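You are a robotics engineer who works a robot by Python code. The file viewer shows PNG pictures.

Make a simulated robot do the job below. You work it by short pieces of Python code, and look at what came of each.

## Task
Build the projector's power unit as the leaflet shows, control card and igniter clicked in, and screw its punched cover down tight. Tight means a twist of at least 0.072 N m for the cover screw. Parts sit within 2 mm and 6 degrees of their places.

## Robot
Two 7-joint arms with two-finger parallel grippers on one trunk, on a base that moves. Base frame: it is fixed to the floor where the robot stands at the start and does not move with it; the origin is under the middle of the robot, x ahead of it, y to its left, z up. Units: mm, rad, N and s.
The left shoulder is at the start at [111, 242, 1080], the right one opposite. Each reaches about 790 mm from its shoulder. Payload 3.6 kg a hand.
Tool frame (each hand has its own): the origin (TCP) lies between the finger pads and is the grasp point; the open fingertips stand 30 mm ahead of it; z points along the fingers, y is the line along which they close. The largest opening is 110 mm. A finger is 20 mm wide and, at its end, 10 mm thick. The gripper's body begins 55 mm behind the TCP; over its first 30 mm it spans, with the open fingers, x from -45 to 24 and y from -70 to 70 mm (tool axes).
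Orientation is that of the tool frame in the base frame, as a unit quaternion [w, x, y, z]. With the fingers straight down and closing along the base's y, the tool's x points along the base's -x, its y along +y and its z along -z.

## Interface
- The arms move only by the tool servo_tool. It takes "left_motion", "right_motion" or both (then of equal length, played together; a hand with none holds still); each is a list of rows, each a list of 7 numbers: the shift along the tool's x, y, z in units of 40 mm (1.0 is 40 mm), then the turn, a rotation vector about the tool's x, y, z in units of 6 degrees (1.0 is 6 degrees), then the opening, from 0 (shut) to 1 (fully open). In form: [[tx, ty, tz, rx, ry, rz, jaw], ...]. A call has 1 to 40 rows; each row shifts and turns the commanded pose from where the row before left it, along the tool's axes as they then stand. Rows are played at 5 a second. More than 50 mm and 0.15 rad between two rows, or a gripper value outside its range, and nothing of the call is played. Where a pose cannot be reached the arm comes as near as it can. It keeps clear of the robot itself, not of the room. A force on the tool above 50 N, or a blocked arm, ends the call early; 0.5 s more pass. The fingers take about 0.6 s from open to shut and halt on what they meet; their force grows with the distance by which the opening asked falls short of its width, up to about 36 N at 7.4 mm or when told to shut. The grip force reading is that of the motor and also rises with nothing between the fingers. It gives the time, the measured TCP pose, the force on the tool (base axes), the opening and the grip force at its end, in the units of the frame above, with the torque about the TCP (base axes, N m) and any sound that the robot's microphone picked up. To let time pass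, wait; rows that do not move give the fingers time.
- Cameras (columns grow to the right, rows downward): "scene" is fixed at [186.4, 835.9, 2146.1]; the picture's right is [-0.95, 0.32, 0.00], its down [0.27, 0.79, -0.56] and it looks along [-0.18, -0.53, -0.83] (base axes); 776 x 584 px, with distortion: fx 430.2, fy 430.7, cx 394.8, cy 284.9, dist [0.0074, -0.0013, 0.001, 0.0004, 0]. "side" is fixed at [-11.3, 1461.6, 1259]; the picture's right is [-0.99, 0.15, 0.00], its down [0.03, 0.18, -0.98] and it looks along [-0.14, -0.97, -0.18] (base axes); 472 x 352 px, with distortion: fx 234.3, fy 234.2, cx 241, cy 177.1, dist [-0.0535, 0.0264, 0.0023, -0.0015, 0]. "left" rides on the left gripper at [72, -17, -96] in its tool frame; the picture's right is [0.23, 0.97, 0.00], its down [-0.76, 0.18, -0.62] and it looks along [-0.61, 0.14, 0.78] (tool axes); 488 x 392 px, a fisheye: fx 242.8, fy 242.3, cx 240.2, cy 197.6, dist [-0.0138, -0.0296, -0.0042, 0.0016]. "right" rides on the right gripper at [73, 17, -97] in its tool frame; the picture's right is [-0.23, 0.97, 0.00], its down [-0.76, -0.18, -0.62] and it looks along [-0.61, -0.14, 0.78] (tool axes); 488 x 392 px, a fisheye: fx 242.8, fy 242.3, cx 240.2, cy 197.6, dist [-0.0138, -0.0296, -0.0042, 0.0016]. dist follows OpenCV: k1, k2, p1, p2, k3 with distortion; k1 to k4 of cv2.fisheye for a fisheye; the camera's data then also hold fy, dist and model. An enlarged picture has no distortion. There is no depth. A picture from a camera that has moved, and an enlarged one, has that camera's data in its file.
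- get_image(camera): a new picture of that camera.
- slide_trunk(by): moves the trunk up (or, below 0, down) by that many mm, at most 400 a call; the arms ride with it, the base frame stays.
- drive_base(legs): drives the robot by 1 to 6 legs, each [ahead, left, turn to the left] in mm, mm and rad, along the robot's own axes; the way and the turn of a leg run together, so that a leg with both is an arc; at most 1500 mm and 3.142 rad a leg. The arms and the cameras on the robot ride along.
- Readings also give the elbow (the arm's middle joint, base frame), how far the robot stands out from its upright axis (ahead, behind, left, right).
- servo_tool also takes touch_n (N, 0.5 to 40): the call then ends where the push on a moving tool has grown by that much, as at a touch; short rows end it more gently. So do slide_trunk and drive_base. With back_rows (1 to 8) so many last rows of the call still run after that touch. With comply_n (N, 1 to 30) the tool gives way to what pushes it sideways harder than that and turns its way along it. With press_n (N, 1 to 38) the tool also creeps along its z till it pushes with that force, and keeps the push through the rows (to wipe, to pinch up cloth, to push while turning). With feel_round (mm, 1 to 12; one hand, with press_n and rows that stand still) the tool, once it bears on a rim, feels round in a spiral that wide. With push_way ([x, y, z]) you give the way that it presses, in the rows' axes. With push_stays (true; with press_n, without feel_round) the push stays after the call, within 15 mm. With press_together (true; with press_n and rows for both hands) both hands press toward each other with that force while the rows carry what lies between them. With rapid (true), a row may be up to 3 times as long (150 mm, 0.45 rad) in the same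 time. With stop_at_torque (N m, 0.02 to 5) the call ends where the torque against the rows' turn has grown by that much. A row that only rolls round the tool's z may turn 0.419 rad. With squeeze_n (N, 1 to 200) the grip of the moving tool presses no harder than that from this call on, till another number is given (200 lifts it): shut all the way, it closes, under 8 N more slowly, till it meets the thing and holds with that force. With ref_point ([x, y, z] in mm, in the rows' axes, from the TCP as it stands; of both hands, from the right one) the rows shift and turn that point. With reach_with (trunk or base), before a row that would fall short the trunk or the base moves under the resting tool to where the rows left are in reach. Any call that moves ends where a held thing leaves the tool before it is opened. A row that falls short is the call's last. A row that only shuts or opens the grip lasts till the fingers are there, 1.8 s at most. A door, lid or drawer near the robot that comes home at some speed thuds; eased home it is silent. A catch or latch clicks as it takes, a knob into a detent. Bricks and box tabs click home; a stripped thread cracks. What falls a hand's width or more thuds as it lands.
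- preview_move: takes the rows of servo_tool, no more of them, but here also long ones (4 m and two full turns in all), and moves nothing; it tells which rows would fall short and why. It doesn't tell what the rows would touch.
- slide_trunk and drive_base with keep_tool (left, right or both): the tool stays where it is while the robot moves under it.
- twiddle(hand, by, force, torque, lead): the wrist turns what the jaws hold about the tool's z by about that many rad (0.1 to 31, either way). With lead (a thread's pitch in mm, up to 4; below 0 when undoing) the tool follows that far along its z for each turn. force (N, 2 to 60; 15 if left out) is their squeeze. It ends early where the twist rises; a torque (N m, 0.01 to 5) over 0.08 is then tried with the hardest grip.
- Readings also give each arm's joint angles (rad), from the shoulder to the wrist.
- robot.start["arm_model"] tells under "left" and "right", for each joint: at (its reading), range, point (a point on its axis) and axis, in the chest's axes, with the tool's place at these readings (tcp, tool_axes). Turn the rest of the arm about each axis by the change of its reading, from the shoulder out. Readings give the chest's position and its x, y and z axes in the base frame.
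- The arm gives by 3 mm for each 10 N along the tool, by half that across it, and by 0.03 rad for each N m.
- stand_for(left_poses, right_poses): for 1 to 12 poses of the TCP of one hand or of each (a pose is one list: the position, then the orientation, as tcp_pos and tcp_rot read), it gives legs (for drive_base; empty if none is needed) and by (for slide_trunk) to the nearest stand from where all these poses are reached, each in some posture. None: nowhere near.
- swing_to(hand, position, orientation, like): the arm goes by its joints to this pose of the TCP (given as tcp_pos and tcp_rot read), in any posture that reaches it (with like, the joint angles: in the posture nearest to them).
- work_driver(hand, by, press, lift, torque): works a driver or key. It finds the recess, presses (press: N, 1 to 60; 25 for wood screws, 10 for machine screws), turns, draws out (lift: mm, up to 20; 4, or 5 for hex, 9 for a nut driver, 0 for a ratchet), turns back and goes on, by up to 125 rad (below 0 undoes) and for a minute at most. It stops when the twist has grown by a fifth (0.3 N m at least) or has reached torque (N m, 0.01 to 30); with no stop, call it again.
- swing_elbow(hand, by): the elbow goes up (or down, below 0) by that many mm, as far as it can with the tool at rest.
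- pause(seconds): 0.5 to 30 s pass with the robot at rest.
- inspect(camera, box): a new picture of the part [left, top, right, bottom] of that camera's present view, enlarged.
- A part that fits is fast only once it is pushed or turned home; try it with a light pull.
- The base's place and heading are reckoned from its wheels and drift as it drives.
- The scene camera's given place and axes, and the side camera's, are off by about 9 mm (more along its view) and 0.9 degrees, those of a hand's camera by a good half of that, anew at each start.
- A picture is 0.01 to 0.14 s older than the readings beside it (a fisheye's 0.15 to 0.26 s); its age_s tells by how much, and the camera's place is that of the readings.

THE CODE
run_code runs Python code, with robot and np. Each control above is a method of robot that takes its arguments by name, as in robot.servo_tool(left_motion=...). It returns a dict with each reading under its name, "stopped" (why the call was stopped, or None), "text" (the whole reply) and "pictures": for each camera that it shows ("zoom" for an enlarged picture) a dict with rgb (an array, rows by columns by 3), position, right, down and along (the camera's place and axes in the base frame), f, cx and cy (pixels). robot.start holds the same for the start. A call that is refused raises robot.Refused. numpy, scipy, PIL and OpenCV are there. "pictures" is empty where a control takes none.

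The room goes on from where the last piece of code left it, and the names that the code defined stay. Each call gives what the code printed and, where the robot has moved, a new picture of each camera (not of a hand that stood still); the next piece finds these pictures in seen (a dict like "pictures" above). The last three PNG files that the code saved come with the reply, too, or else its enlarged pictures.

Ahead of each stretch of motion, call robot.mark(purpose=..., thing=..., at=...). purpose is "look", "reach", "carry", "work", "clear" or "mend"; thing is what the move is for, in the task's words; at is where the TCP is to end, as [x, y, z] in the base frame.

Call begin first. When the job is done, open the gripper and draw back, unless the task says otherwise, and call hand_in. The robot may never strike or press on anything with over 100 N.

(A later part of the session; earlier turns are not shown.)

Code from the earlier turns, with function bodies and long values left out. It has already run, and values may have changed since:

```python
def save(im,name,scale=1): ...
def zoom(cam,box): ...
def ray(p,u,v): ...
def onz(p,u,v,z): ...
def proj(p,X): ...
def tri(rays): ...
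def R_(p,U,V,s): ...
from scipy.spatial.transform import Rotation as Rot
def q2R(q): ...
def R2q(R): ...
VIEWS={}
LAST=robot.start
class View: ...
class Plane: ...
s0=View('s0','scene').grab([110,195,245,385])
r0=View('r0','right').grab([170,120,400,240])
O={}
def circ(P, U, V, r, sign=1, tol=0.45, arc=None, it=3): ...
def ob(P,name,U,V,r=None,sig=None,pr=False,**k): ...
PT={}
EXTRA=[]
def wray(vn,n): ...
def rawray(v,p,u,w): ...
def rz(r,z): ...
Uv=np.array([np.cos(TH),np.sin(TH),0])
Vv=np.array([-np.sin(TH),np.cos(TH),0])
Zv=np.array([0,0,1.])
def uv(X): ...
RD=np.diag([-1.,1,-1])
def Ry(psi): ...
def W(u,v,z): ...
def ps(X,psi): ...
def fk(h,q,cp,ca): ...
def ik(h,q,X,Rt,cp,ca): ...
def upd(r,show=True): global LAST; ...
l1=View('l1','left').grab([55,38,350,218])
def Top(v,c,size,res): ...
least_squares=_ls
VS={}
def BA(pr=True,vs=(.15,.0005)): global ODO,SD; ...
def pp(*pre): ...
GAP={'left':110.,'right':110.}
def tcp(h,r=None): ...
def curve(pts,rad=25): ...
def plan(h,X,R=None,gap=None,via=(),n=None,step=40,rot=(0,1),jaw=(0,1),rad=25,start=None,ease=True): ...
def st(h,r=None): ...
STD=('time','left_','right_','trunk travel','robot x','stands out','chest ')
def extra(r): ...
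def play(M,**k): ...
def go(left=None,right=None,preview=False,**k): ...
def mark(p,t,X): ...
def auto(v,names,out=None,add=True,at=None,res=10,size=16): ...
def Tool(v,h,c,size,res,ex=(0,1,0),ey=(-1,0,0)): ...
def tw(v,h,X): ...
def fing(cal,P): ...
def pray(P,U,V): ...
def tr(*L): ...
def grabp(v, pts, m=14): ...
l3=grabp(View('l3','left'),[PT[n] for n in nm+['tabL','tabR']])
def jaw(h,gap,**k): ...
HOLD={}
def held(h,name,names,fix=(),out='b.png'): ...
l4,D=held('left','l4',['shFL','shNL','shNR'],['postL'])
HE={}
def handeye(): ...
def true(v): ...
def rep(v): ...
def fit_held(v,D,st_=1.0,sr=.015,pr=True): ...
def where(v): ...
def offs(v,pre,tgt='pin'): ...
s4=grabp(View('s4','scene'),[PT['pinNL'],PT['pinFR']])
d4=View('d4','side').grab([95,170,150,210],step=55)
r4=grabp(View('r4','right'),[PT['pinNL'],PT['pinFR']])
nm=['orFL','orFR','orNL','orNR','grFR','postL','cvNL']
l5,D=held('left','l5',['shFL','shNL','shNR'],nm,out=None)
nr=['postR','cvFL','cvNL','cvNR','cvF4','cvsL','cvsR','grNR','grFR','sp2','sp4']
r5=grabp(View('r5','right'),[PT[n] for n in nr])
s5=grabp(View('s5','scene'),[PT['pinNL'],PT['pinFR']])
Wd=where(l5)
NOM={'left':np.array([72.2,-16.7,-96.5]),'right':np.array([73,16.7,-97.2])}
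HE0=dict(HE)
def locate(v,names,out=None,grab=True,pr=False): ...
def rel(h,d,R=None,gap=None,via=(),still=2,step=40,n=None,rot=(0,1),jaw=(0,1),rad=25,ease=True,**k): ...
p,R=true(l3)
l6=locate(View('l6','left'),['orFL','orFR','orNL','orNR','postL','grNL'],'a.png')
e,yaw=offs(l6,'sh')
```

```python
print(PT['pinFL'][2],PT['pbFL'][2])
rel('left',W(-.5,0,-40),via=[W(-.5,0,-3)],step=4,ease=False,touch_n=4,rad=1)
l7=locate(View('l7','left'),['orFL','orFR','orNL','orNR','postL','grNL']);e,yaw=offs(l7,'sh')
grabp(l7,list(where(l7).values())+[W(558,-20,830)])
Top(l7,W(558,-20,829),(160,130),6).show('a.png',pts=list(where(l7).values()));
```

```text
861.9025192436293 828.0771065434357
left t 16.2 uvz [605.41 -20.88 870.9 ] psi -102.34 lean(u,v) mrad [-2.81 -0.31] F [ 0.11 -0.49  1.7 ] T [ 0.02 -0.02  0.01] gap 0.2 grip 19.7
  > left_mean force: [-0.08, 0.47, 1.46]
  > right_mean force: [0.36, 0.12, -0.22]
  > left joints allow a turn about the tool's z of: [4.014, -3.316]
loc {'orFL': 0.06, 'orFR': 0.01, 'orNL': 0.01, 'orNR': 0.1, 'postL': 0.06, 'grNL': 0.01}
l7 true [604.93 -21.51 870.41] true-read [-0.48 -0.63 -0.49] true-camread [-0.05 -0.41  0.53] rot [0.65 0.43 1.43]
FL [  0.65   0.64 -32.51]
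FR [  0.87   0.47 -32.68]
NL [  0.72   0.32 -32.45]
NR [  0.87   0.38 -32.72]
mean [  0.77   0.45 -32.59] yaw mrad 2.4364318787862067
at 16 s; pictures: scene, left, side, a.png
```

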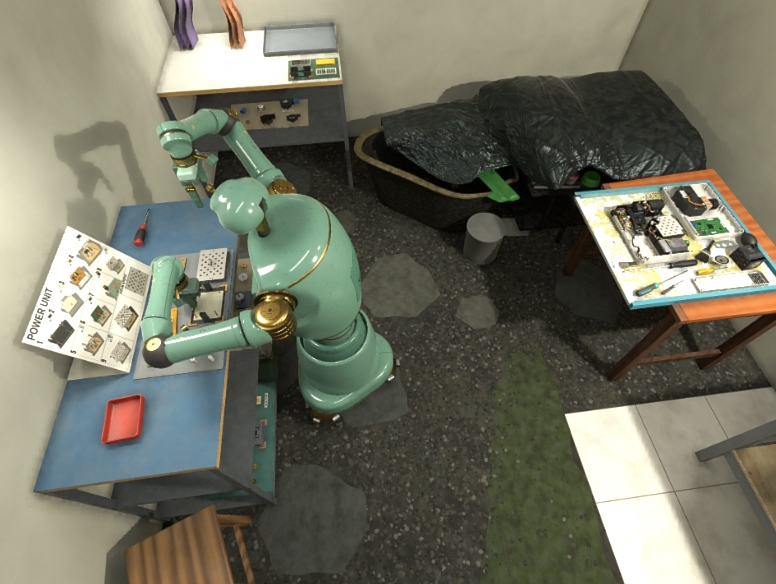

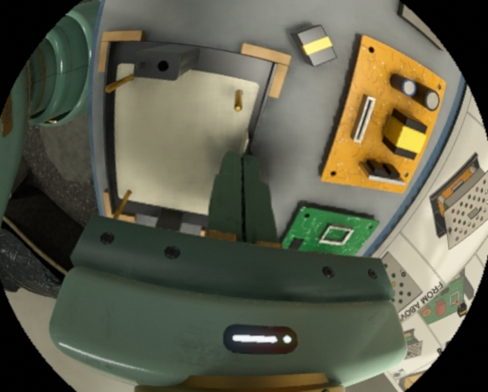

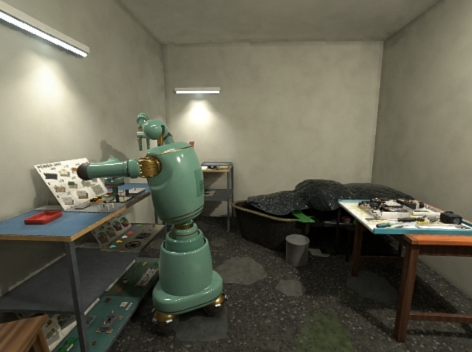

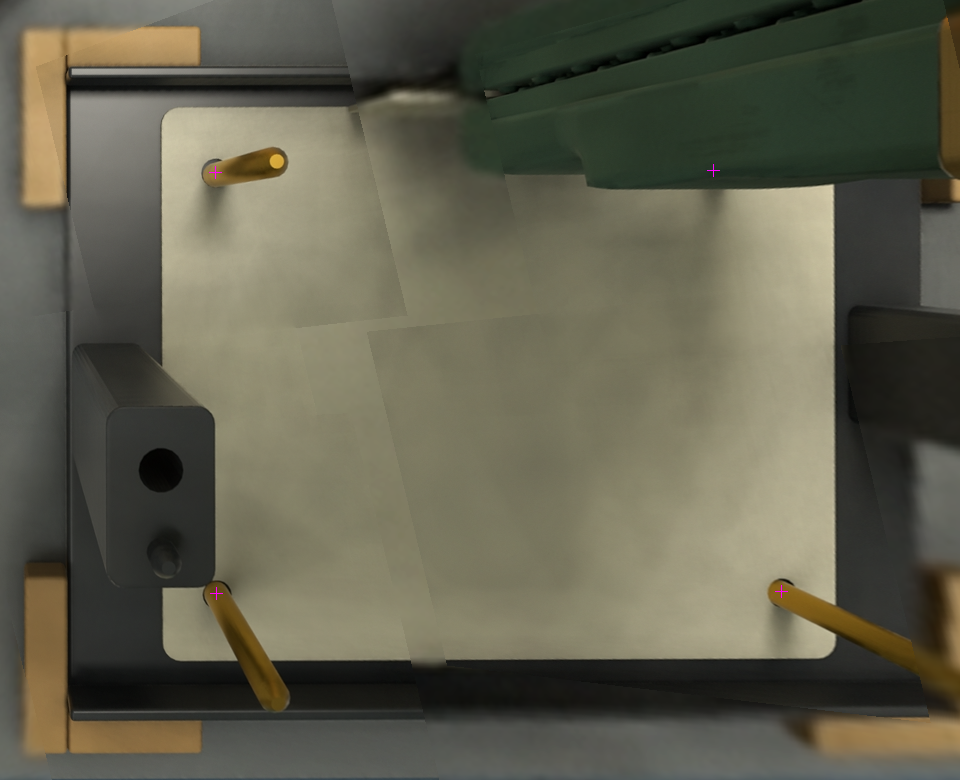

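```python
CMD={'left':(W(604.4,-21.75,869.4),true(l7)[1]),'right':true(r5)}
def play(M,**k):
    r=upd(robot.servo_tool(**{h+'_motion':np.array(m).tolist() for h,m in M.items()},**k),False)
    for h,m in M.items():
        GAP[h]=float(m[-1][6])*110; st(h);p,R=CMD[h]
        for row in np.array(m): p=p+R@row[:3]*40;R=R@Rot.from_rotvec(row[3:6]*6,degrees=True).as_matrix()
        CMD[h]=tcp(h) if (r['stopped'] or 'press_n' in k or 'comply_n' in k) else (p,R)
    if r['stopped']: print('STOPPED',r['stopped'])
    extra(r); return r
def extra(r):
    for l in r['text'].split('\n'):
        if (not l.startswith(STD) or 'mean' in l): print('  >',l)
def go(left=None,right=None,preview=False,still=2,**k):
    S={h:{**a,'start':CMD[h]} for h,a in(('left',left),('right',right)) if a}
    n=max(len(plan(h,**a)) for h,a in S.items());M={h:plan(h,**{**a,'n':n}) for h,a in S.items()}
    M={h:np.vstack([m]+[np.r_[np.zeros(6),m[-1,6]]]*still) for h,m in M.items()}
    if preview: print(n,robot.preview_move(**{h+'_motion':m.tolist() for h,m in M.items()})['text']);return
    return play(M,**k)
def sync(v,g=.5):
    h=v.cam;p,R=true(v);c,C=CMD[h];w=Rot.from_matrix(R@C.T).as_rotvec();print('true-cmd',uv(p-c),uv(w)*1e3)
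    CMD[h]=(c+g*(p-c),Rot.from_rotvec(g*w).as_matrix()@C)
def cen(*pre): return np.mean([PT[n] for n in PT if n.startswith(pre)],0)
def yawof(pre):
    A=np.array([PT['pin'+c] for c in('FL','FR','NL','NR')]);B=np.array([PT[pre+c] for c in('FL','FR','NL','NR')]);A-=A.mean(0);B-=B.mean(0)
    return np.degrees(np.arctan2(np.sum(A[:,0]*B[:,1]-A[:,1]*B[:,0]),np.sum(A[:,:2]*B[:,:2])))
def atz(X,z): return np.array([X[0],X[1],z])
pp('tr','or','sl','card');yo=yawof('or');print(yo,yawof('gr'))
G=atz(cen('tr'),872.5);p=CMD['left'][0]
mark('clear','insulating sheet',atz(p,905))
jaw('left',13)
mark('reach','orange board',G)
go(left=dict(X=G,R=-102.35+yo,gap=42,via=[atz(p,912),atz(G,912)],rad=22,step=28,jaw=(.15,.6),rot=(.15,.75)))
l8=locate(View('l8','left'),['orFL','orFR','orNL','orNR','postL','sp1','sp3'],'b.png');sync(l8)
grabp(l8,[PT[n] for n in('trFL','trNL','trFR','trNR')]+[cen('tr')])
Top(l8,atz(G,848),(130,110),6).show('a.png',pts=[PT[n] for n in PT if n[:2]=='tr']+[true(l8)[0]-19*Zv]);print(uv(true(l8)[0]-G))
```

```text
cardL [ 736.16 -204.02  843.78] [0.6  0.49 0.51]
cardR [ 736.17 -232.08  843.8 ] [0.62 0.49 0.51]
orFL [733.64  88.36 834.89] [0.42 0.46 0.39]
orFR [742.43   5.8  834.88] [0.43 0.45 0.39]
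orNL [663.91  80.91 834.84] [0.4  0.41 0.38]
orNR [673.9  -12.59 834.86] [0.4  0.4  0.38]
slFL [675.4   51.36 841.07] [0.55 0.49 0.58]
slFR [678.69  18.83 841.06] [0.55 0.48 0.58]
slNL [669.45  50.68 841.07] [0.55 0.48 0.58]
slNR [672.74  18.14 841.06] [0.54 0.47 0.58]
trFL [717.92  52.99 853.71] [0.57 0.5  0.57]
trFR [720.76  25.4  853.71] [0.57 0.5  0.57]
trNL [697.24  50.91 853.7 ] [0.56 0.49 0.57]
trNR [700.21  23.16 853.71] [0.55 0.48 0.57]
6.063219832244411 0.014739472061877517
left t 16.9 uvz [604.21 -21.04 869.2 ] psi -102.34 lean(u,v) mrad [-2.81 -0.31] F [-0.72 -0.46 -1.1 ] T [-0.02  0.03 -0.01] gap 13.2 grip 0.1
  > left_mean force: [0.36, -0.24, 1.45]
  > right_mean force: [0.09, -0.43, 0.1]
  > left joints allow a turn about the tool's z of: [4.014, -3.316]
left t 19.4 uvz [709.51  37.43 872.8 ] psi -96.48 lean(u,v) mrad [6.31 5.31] F [ 0.07  0.63 -0.2 ] T [-0.03  0.   -0.03] gap 42.3 grip 0.0
  > left_mean force: [0.35, 0.2, -0.27]
  > right_mean force: [-0.31, 0.13, 0.23]
  > left joints allow a turn about the tool's z of: [3.665, -3.316]
loc {'orFL': 0.01, 'orFR': 0.05, 'orNL': 0.09, 'postL': 0.14, 'sp1': 0.09}
l8 true [708.94  38.16 872.69] true-read [-0.58  0.73 -0.11] true-camread [-1.06  0.14  0.61] rot [-3.54  3.53  1.02]
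true-cmd [-0.1   0.05  0.19] [ 1.78 -2.77 -2.45]
[-0.1   0.05  0.19]
at 19 s; pictures: scene, left, side, b.png, a.png
```

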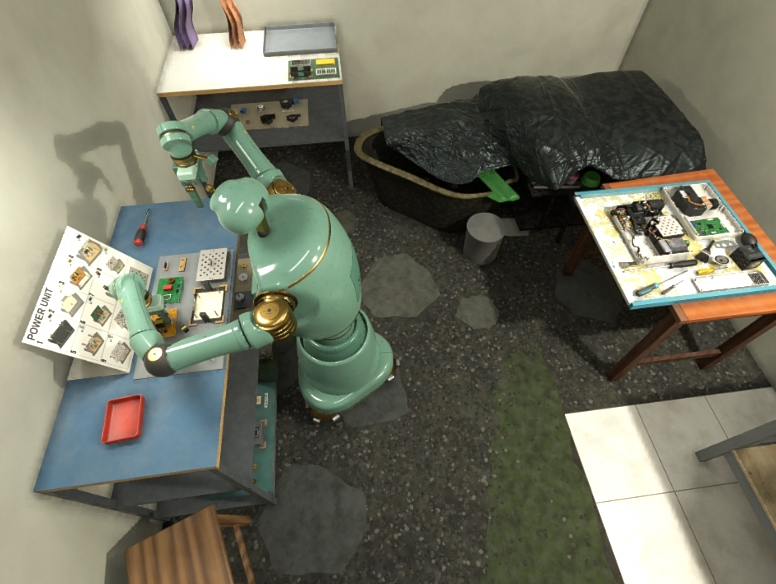

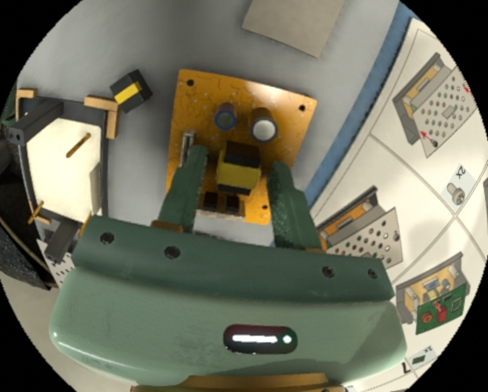

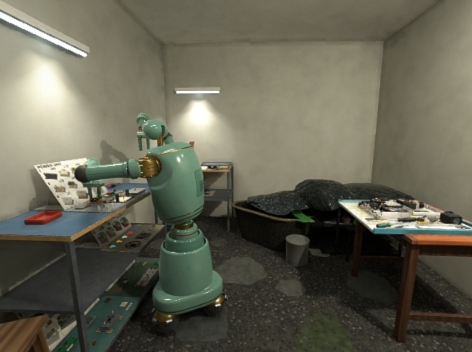

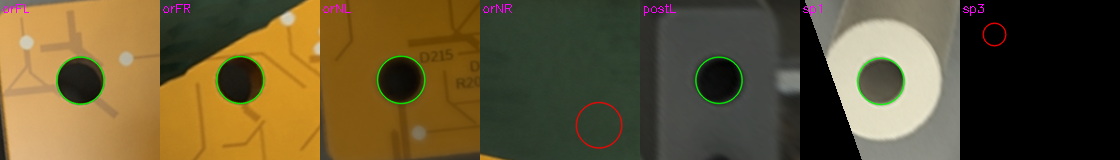

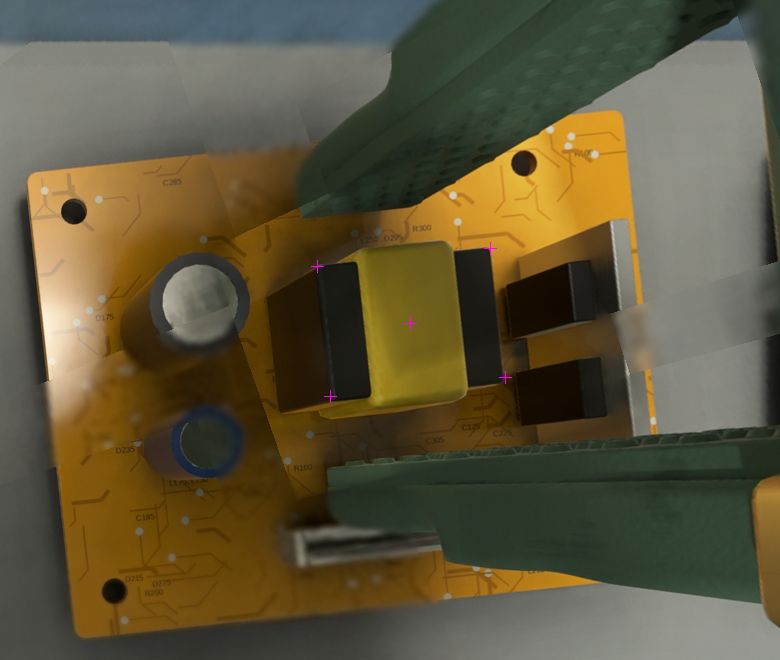

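```python
def take(h,v,*pre):
    p,R=true(v);HOLD[h]={n:(PT[n]-p)@R for n in PT if n.startswith(pre)}
def kabsch(A,B):
    A=np.array(A);B=np.array(B);a=A.mean(0);b=B.mean(0);U,_,Vt=np.linalg.svd((B-b).T@(A-a));R=U@np.diag([1,1,np.linalg.det(U@Vt)])@Vt;return b-R@a,R
C4=('FL','FR','NL','NR')
def target(h,pre,z): return kabsch([HOLD[h][pre+c] for c in C4],[atz(PT['pin'+c],z) for c in C4])
take('left',l8,'or','sl','tr','capB')
jaw('left',0,squeeze_n=28)
l9,D=held('left','l9',['orFL','orNL','orFR'],out=None);fit_held(l9,D)
T,RT=target('left','or',871);p=CMD['left'][0];print(uv(T),Rot.from_matrix(RT@RD.T).as_euler('ZYX',degrees=True))
assert 20<LAST['left_finger_gap']<30
mark('carry','orange board',T-40*Zv)
go(left=dict(X=T,R=RT,via=[atz(p,944),atz(T,944)],rad=22,step=28,rot=(.2,.7)),still=3)
l10=locate(View('l10','left'),['postL','grFL','grNL','grFR','grNR','cvNL','sp1'],'a.png');sync(l10)
Wd=where(l10);nm=['orFL','orNL','orNR','orFR'];grabp(l10,[Wd[n] for n in nm]);D=auto(l10,nm,'b.png',add=False,at=[Wd[n] for n in nm]);fit_held(l10,D);e,yaw=offs(l10,'or')
def check(v,cam,names,ref=(),out=None):
    Wd=where(v);s=grabp(View(cam[0]+'x'+v.name,cam),[Wd[n] for n in names]+[PT[n] for n in ref])
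    auto(s,list(names)+list(ref),out,add=False,at=[Wd[n] for n in names]+[PT[n] for n in ref]);return s
check(l10,'scene',nm,['postL'],'c.png');
```

```text
left t 20.6 uvz [709.12  37.34 872.7 ] psi -96.32 lean(u,v) mrad [-0.45  2.79] F [ 2.22 -0.33  1.8 ] T [ 0.05  0.   -0.04] gap 25.5 grip 24.7
  > left_mean force: [-0.3, 0.07, 0.6]
  > right_mean force: [0.07, 0.01, 0.34]
  > left joints allow a turn about the tool's z of: [3.665, -3.316]
l9 orFL d(u,v) -0.25 1.32 r 2.36 e 0.09 c 0.96 
l9 orNL d(u,v) -0.10 1.37 r 2.36 e 0.11 c 0.95 
l9 orFR d(u,v) -4.35 -1.20 r 2.41 e 1.26 c 0.47 BAD
slip [ 0.5   0.25 -0.07] [-0.69  2.23 -0.88] res 0.0016799848243884696
[563.54 -24.08 908.74] [-102.54   -0.04    0.1 ]
left t 23.9 uvz [563.86 -23.77 908.6 ] psi -102.66 lean(u,v) mrad [ 3.11 -2.51] F [-0.47 -0.21 -0.5 ] T [-0.01 -0.01  0.  ] gap 25.5 grip 24.5
  > left_mean force: [0.09, -0.1, -1.37]
  > right_mean force: [0.34, 0.08, 0.16]
  > left joints allow a turn about the tool's z of: [4.363, -3.316]
loc {'postL': 0.01, 'grNL': 0.01}
l10 true [563.44 -25.07 908.96] true-read [-0.42 -1.29  0.36] true-camread [ 0.49 -0.42 -0.17] rot [-0.47  0.54  1.86]
true-cmd [-0.1  -0.99  0.22] [-2.32 -0.82 -0.27]
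l10 orFL d(u,v) -0.01 -0.01 r 2.37 e 0.09 c 0.92 
l10 orNL d(u,v) -0.00 0.01 r 2.38 e 0.11 c 0.48 BAD
l10 orNR d(u,v) -0.42 -2.18 r 1.71 e 1.64 c 0.46 BAD
l10 orFR d(u,v) -4.42 -2.56 r 2.29 e 1.28 c 0.35 BAD
slip [-0.01 -0.01  0.  ] [ 0.04 -0.04 -0.05] res 3.2623867383563265e-05
FL [-0.07 -1.    9.23]
FR [-0.07 -1.16  9.41]
NL [-0.06 -1.11  9.15]
NR [-0.12 -1.04  9.39]
mean [-0.08 -1.08  9.29] yaw mrad -0.22110523511805447
sxl10 orFL d(u,v) 0.16 0.14 r 2.32 e 0.48 c 0.88 
sxl10 orNL d(u,v) 0.18 0.32 r 2.31 e 0.43 c 0.93 
sxl10 orNR d(u,v) 1.89 -1.95 r 1.92 e 1.08 c 0.45 BAD
sxl10 orFR d(u,v) 0.05 -0.09 r 2.25 e 1.03 c 0.43 BAD
sxl10 postL d(u,v) 0.08 0.24 r 2.32 e 0.56 c 0.94
at 24 s; pictures: scene, left, side, a.png, b.png, c.png
```

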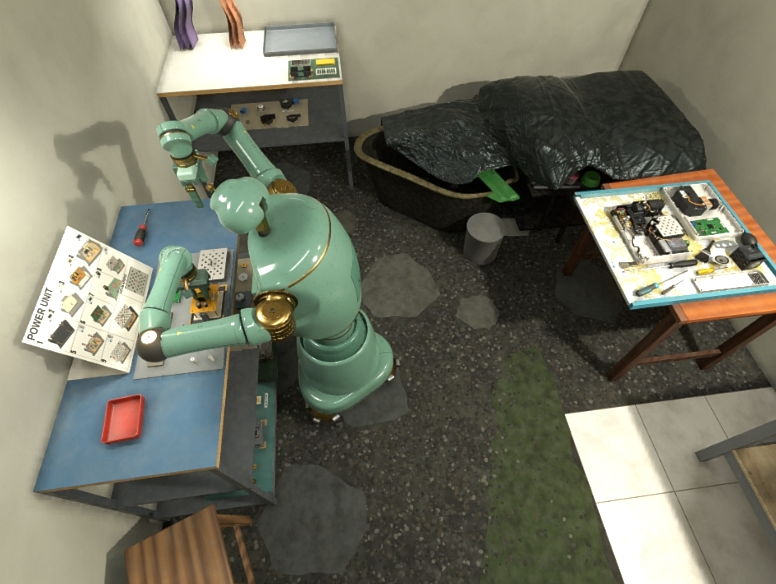

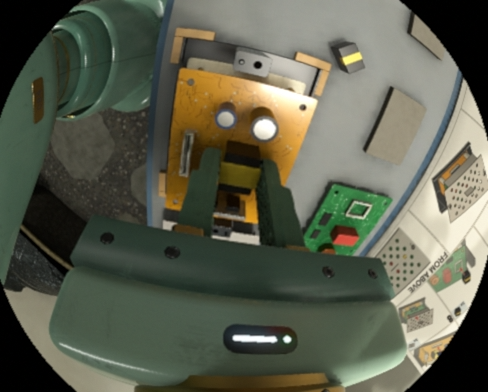

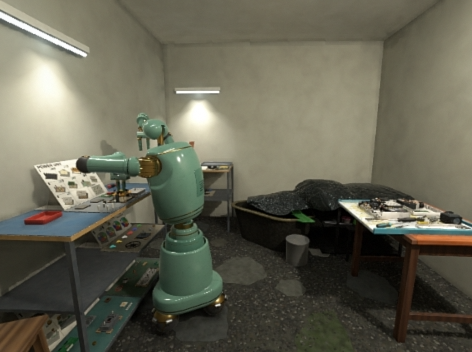

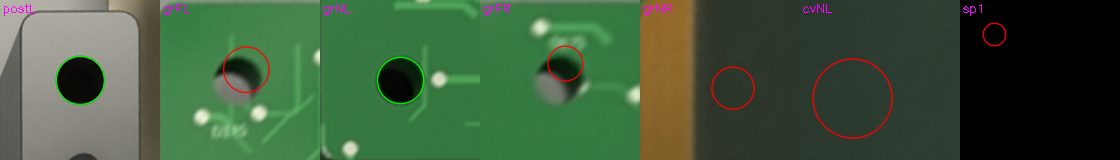

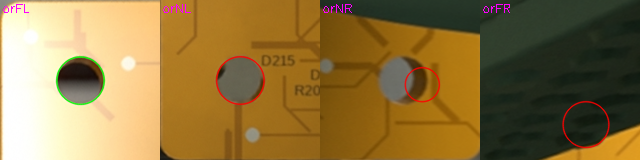

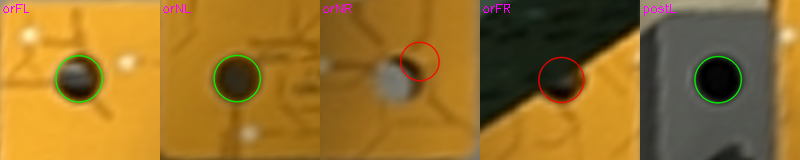

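```python
def lower(h,dxy,dz,touch=5,step=4,**k):
    p=CMD[h][0];d=atz(dxy,0)
    return go(**{h:dict(X=p+d-dz*Zv,via=[p+d-2.5*Zv],rad=1,step=step,ease=False)},touch_n=touch,**k)
lower('left',-e*.9,41.5)
l11=locate(View('l11','left'),['postL','grFL','grNL','grFR']);sync(l11,0);e,yaw=offs(l11,'or')
grabp(l11,list(where(l11).values())+[W(558,-20,830)])
Top(l11,W(558,-20,831),(160,130),6).show('a.png',pts=list(where(l11).values()));
```

```text
left t 26.9 uvz [563.7 -23.5 867.8] psi -102.66 lean(u,v) mrad [2.81 0.3 ] F [ 0.31 -0.03 -1.3 ] T [ 0.05  0.04 -0.02] gap 25.5 grip 24.5
STOPPED stopped in row 13 (left hand): the force on the tool changed by as much as was asked; the commanded pose now lies on the row's line, as far along as the tool got
  > left_mean force: [-0.57, 0.36, 1.14]
  > right_mean force: [-0.59, 0.13, -0.42]
  > left joints allow a turn about the tool's z of: [4.189, -3.316]
  > stopped in row 13 (left hand): the force on the tool changed by as much as was asked; the commanded pose now lies on the row's line, as far along as the tool got
loc {'postL': 0.01, 'grNL': 0.01}
l11 true [563.88 -23.56 868.17] true-read [ 0.18 -0.06  0.37] true-camread [ 1.28  0.27 -1.46] rot [-2.1   0.81  0.15]
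true-cmd [ 0.18 -0.06  0.37] [-2.1   0.81  0.15]
FL [  0.42   0.5  -31.52]
FR [  0.29   0.34 -31.45]
NL [  0.43   0.51 -31.57]
NR [  0.22   0.58 -31.43]
mean [  0.34   0.48 -31.49] yaw mrad -1.929247276080703
at 27 s; pictures: scene, left, side, a.png
```

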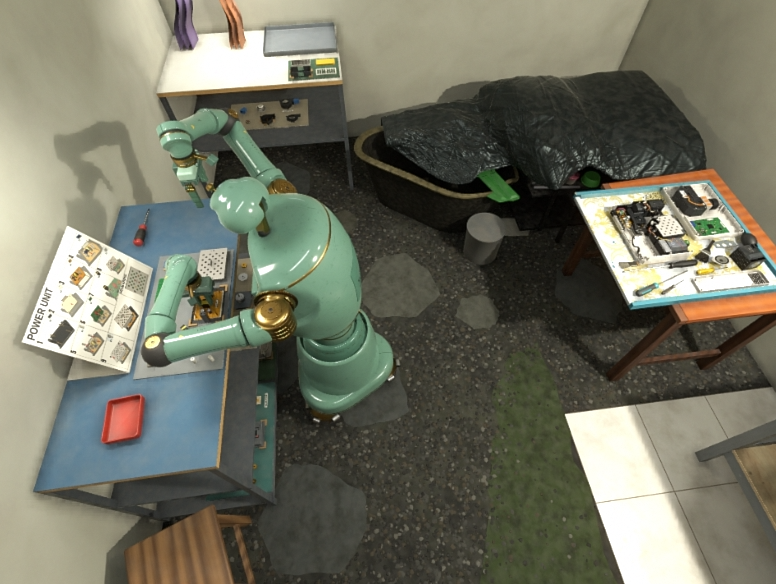

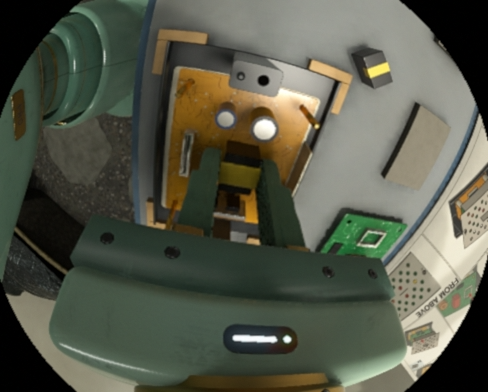

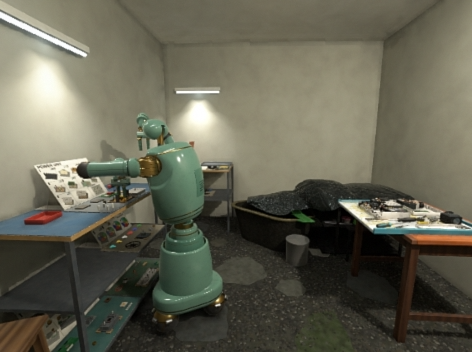

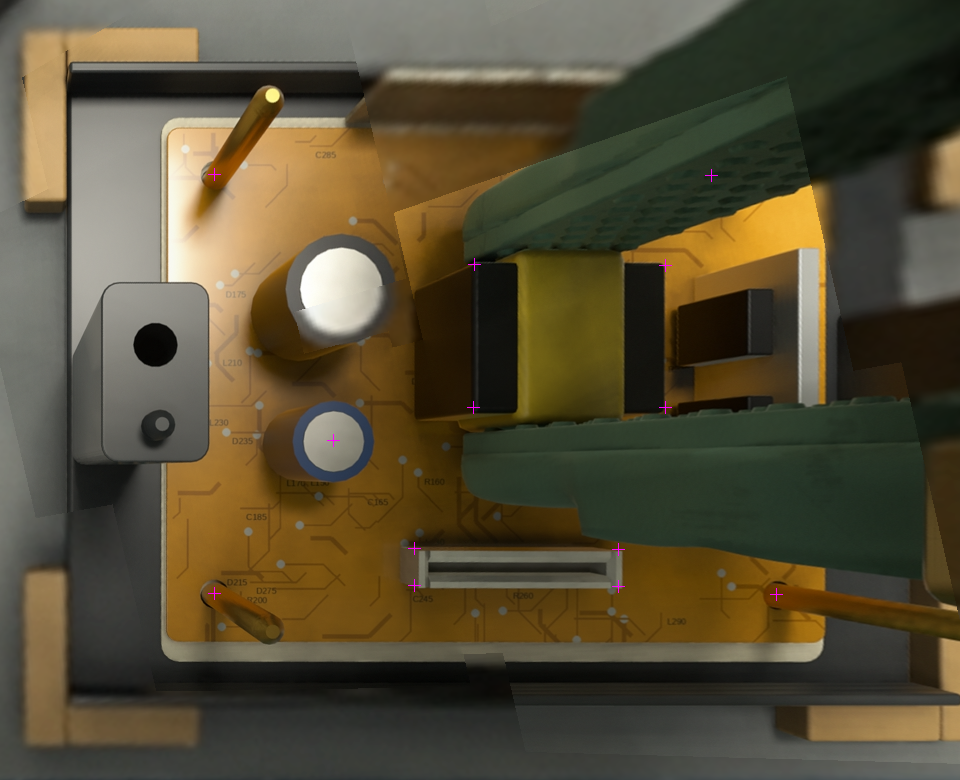

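```python
def put(v): PT.update(where(v)); HOLD[v.cam]={}
put(l11);pp('sl','or','tr')
p=CMD['left'][0];Gc=atz(cen('card'),895)
mark('clear','orange board',atz(p,930))
jaw('left',36)
mark('reach','control card',atz(Gc,868))
La=dict(X=atz(PT['sp3'],915),R=-12.4,gap=26,via=[atz(p,938),atz(PT['sp3'],938)],rad=25,step=30,jaw=(.3,.8),rot=(.2,.95))
Ra=dict(X=Gc,R=-102.35,gap=16,via=[atz(Gc,950)],rad=50,rot=(0,.9))
go(left=La,right=Ra,preview=True)
go(left=La,right=Ra,still=3)
r12=locate(View('r12','right'),['grFL','grNL','grFR','grNR','coil','cvFL','cvF3','cvF4','cvsL'],'b.png');sync(r12,.8)
r12.grabw([W(u,v,830) for u in(660,750) for v in(-185,-255)])
O['r12']=Top(r12,W(710,-220,835),(110,120),9);O['r12'].show('a.png',pts=[PT[n] for n in('cardL','cardR','scr1','scr2')],gamma=.8);
```

```text
orFL [594.05  24.09 830.38] [0.42 0.46 0.39]
orFR [593.91 -58.94 830.46] [0.43 0.45 0.39]
orNL [523.93  24.18 830.35] [0.4  0.41 0.38]
orNR [523.8  -69.85 830.48] [0.4  0.4  0.38]
slFL [532.17  -6.43 836.61] [0.55 0.49 0.58]
slFR [531.95 -39.12 836.64] [0.55 0.48 0.58]
slNL [526.18  -6.46 836.61] [0.55 0.48 0.58]
slNR [525.96 -39.16 836.64] [0.54 0.47 0.58]
trFL [574.62  -9.37 849.24] [0.57 0.5  0.57]
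trFR [574.48 -37.1  849.27] [0.57 0.5  0.57]
trNL [553.84  -9.21 849.24] [0.56 0.49 0.57]
trNR [553.81 -37.12 849.28] [0.55 0.48 0.57]
left t 27.6 uvz [563.72 -23.6  867.8 ] psi -102.66 lean(u,v) mrad [0. 0.] F [0.02 0.82 0.3 ] T [-0.01 -0.02  0.02] gap 36.4 grip 0.0
  > left_mean force: [0.07, -0.16, -0.47]
  > right_mean force: [0.39, 0.09, -0.21]
  > left joints allow a turn about the tool's z of: [4.189, -3.316]
21 every row is in reach
left t 33.2 uvz [579.33 194.13 916.2 ] psi -12.52 lean(u,v) mrad [ 4.19 -1.56] F [-0.14  0.17  1.1 ] T [0.01 0.   0.02] gap 27.2 grip 0.0
right t 33.2 uvz [ 737.36 -217.74  895.1 ] psi -102.18 lean(u,v) mrad [ 1.87 -4.06] F [-0.5  -0.52 -0.2 ] T [ 0.02 -0.01 -0.02] gap 16.8 grip 0.0
  > left_mean force: [0.03, 0.06, -0.03]
  > right_mean force: [0.0, 0.18, 0.0]
  > left joints allow a turn about the tool's z of: [5.411, -1.571]
  > right joints allow a turn about the tool's z of: [4.712, -1.745]
loc {'grNL': 0.03, 'grFR': 0.1, 'grNR': 0.01, 'coil': 0.05, 'cvFL': 0.09, 'cvF3': 0.06, 'cvF4': 0.09, 'cvsL': 0.09}
r12 true [ 737.01 -217.69  896.37] true-read [-0.35  0.05  1.27] true-camread [-1.04  0.63 -0.6 ] rot [ 3.45  0.1  -4.8 ]
true-cmd [0.84 0.36 1.37] [-0.62 -1.76 -1.82]
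at 33 s; pictures: scene, right, left, side, b.png, a.png
```

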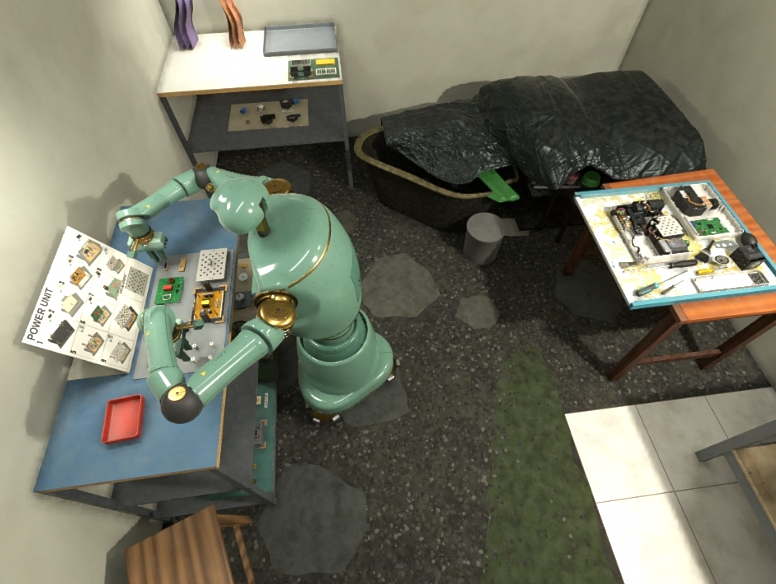

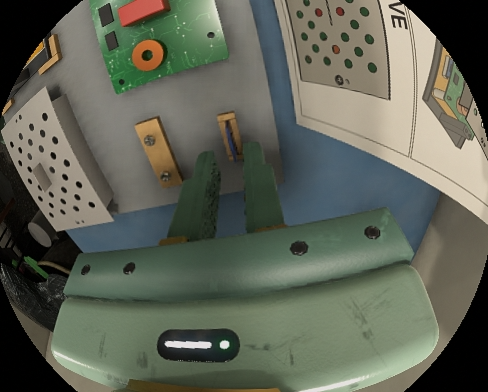

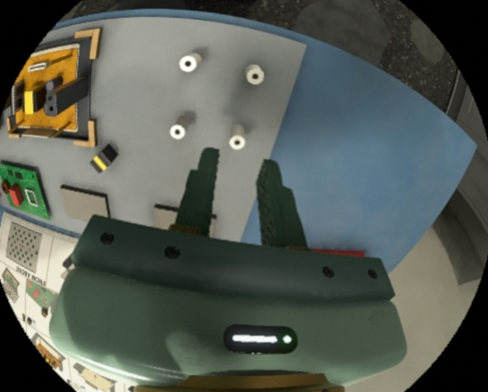

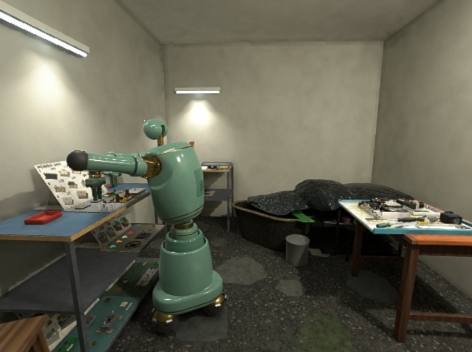

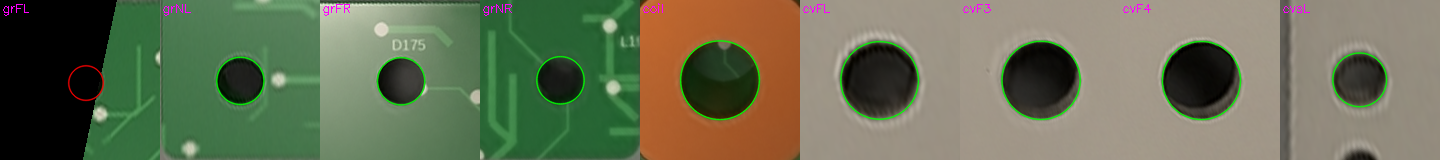

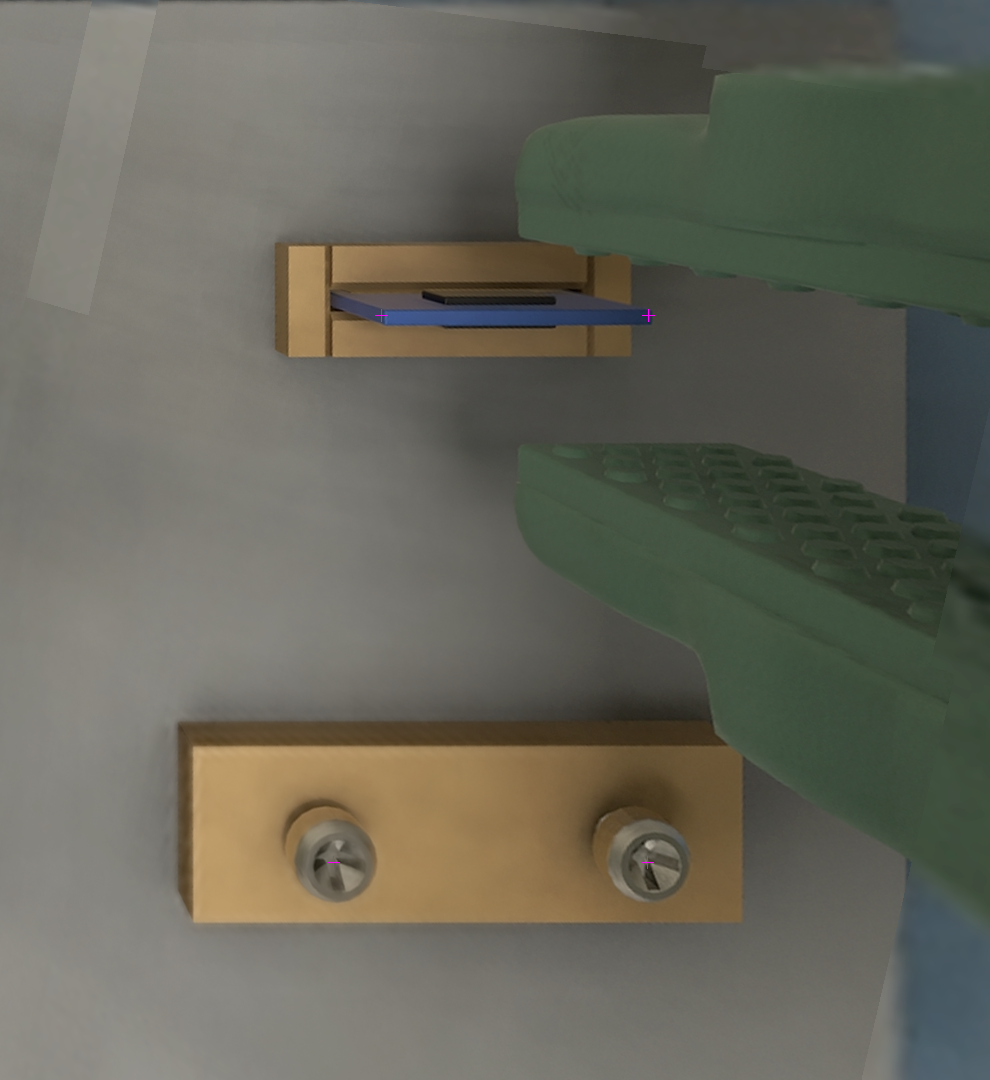

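```python
ims=[]
for v in(r0,l1,s0):
    P=Plane(v,atz(cen('card'),835)-Uv*.8,(40,30),10,ex=-Vv,ey=-Zv);ims.append(P.show(None,pts=[PT['cardL'],PT['cardR']],gamma=.7))
save(np.hstack(ims),'a.png')
s12=View('s12','scene').grab([170,270,240,335])
O['s12']=Top(s12,W(558,-22,836.6),(170,130),7);O['s12'].show('b.png',pts=[PT[n] for n in PT if n[:2] in('sl','pi','po','tr')])
l12=locate(View('l12','left'),['sp1','sp2','sp3','sp4','postL']);sync(l12)
l12.grab([0,25,125,180])
O['l12']=Top(l12,W(578,0,836.6),(200,170),6);O['l12'].show('c.png',pts=[PT[n] for n in PT if n[:2] in('sl','pi','po','tr','ig')]);
```

```text
loc {'sp1': 0.11, 'sp2': 0.05, 'sp3': 0.31, 'sp4': 0.1, 'postL': 0.02}
l12 true [579.84 192.79 916.2 ] true-read [ 0.51 -1.34 -0.  ] true-camread [-0.83  0.06 -0.18] rot [ 0.12 -0.02  0.56]
true-cmd [-0.68  0.85  1.2 ] [-1.44 -4.22 -1.46]
at 33 s; pictures: a.png, b.png, c.png
```

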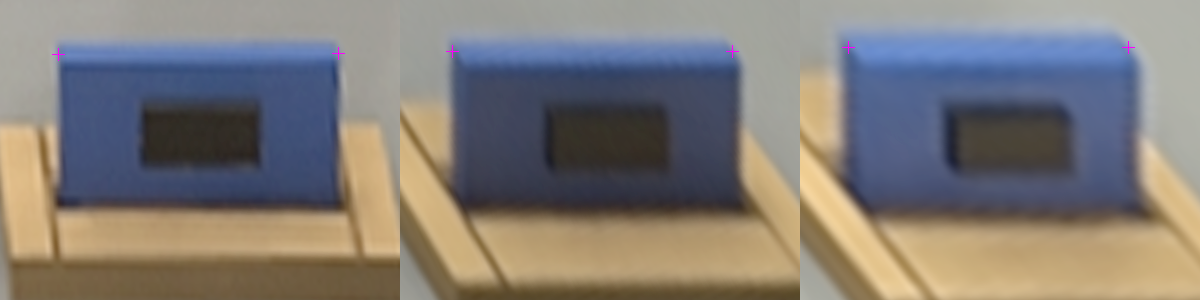

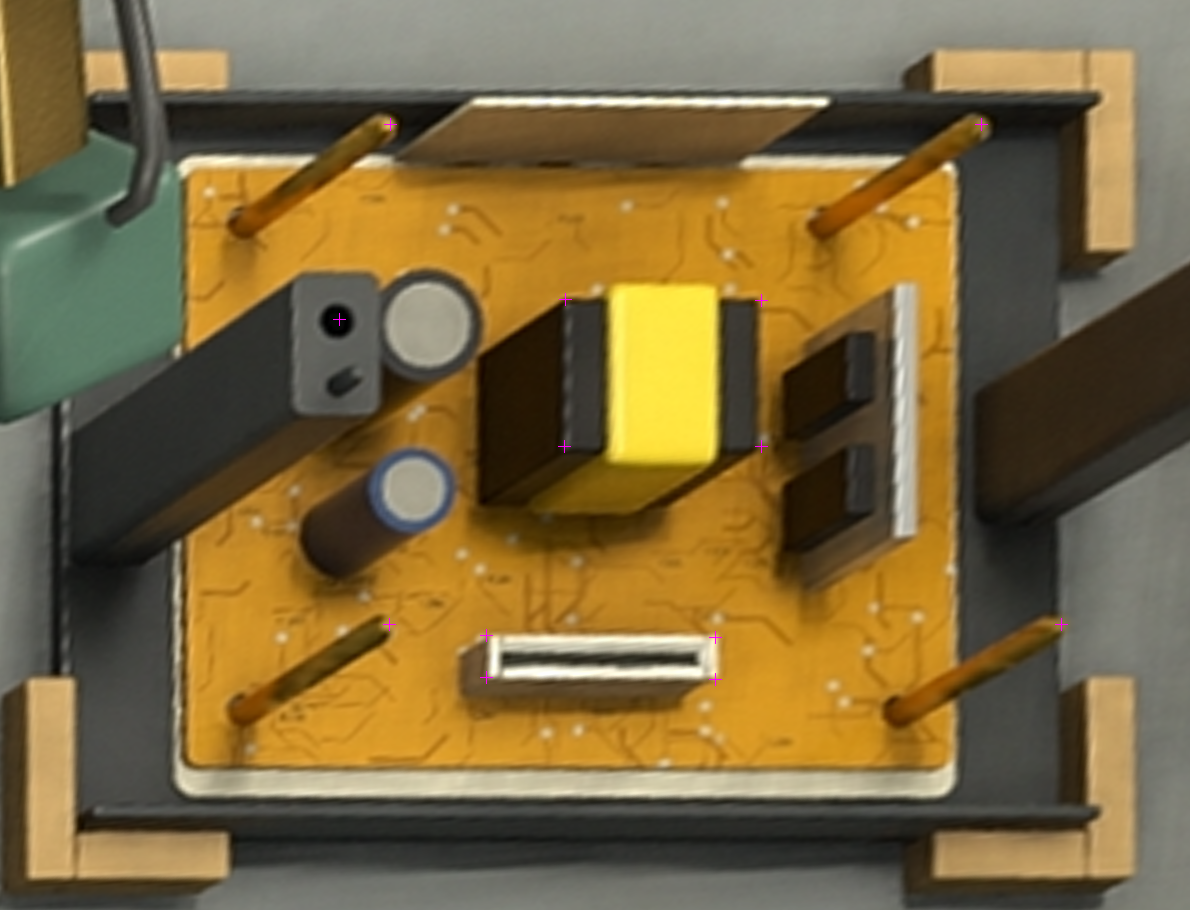

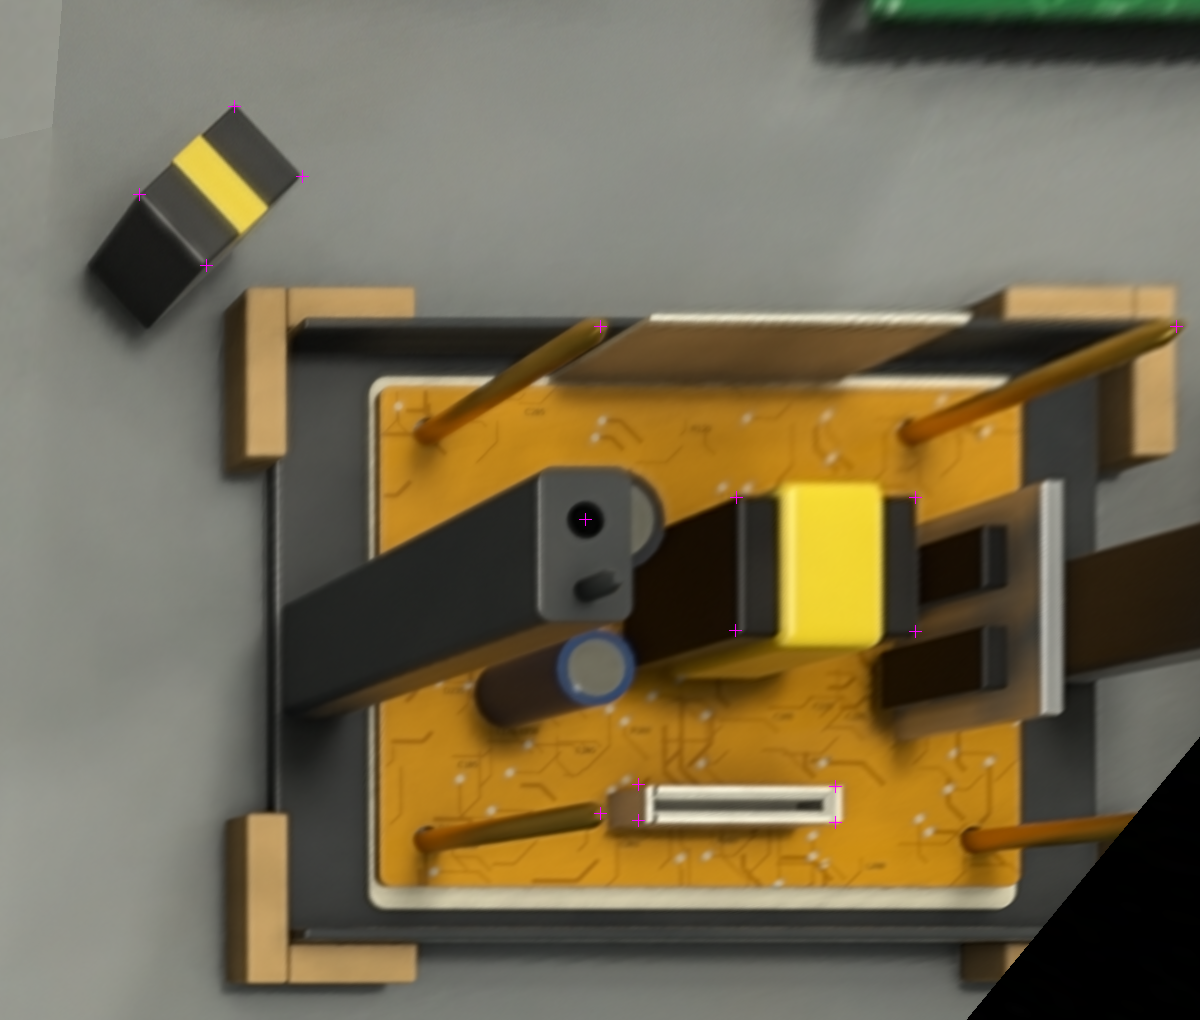

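```python
for n,a,b in(('slFL',(489,636),(645,786)),('slFR',(718,636),(843,787)),('slNL',(489,680),(645,824)),('slNR',(718,680),(843,825))):
    X,e=tri([pray(O['s12'],*a),pray(O['l12'],*b)]);print(n,uv(X),e)
A=O['r12']
for n,p in(('scr1',(335,860)),('scr2',(648,860))):
    u,w,r,e=circ(A,*p,41,sign=0,tol=.08,arc=(-40,130));print(n,uv(A.at(u,w,PT[n][2])),r/9,e,uv(PT[n]))
PT['cardL']=A.at(383,317,843.7);PT['cardR']=A.at(651,317,843.7);pp('card')
G=atz(cen('card'),864.8)
go(right=dict(X=G,R=-102.35,step=12))
r13=locate(View('r13','right'),['grNL','grFR','grNR','coil','cvFL','cvF3','cvF4']);sync(r13);print(uv(true(r13)[0]-G))
grabp(r13,[cen('card')]);Top(r13,atz(G,843.7),(60,40),12).show('a.png',pts=[PT['cardL'],PT['cardR'],true(r13)[0]-21*Zv],gamma=.7);
```

```text
slFL [531.67  -6.03 838.  ] [0.10337031329808015, 0.10337031329782269]
slFR [531.48 -38.4  838.37] [0.05096614186418174, 0.050966141864100076]
slNL [525.4   -6.04 837.98] [0.10185245745043674, 0.10185245745049208]
slNR [525.21 -38.41 838.36] [0.05290411757769904, 0.05290411757764117]
scr1 [ 675.96 -201.12  838.17] 4.5867790577374175 0.1148852300546146 [ 675.77 -200.99  838.17]
scr2 [ 676.   -235.26  838.17] 4.5582482917227445 0.30533467425386007 [ 675.75 -235.11  838.17]
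cardL [ 735.95 -204.18  843.7 ] [0.6  0.49 0.51]
cardR [ 735.95 -232.37  843.7 ] [0.62 0.49 0.51]
right t 34.5 uvz [ 734.75 -218.01  863.9 ] psi -102.18 lean(u,v) mrad [ 1.87 -4.06] F [-0.02  1.02  0.5 ] T [ 0.01  0.   -0.01] gap 16.8 grip 0.1
  > left_mean force: [0.08, 0.27, 0.1]
  > right_mean force: [0.1, 0.05, -0.56]
  > right joints allow a turn about the tool's z of: [4.538, -1.745]
loc {'grFR': 0.06, 'grNR': 0.04, 'coil': 0.06, 'cvFL': 0.1, 'cvF3': 0.03, 'cvF4': 0.05}
r13 true [ 735.45 -218.37  865.96] true-read [ 0.69 -0.37  2.06] true-camread [-0.37 -0.9  -0.11] rot [ 3.22 -1.06 -4.67]
true-cmd [-0.5  -0.1   1.16] [-0.85 -2.92 -1.7 ]
[-0.5  -0.1   1.16]
at 35 s; pictures: scene, right, side, a.png
```

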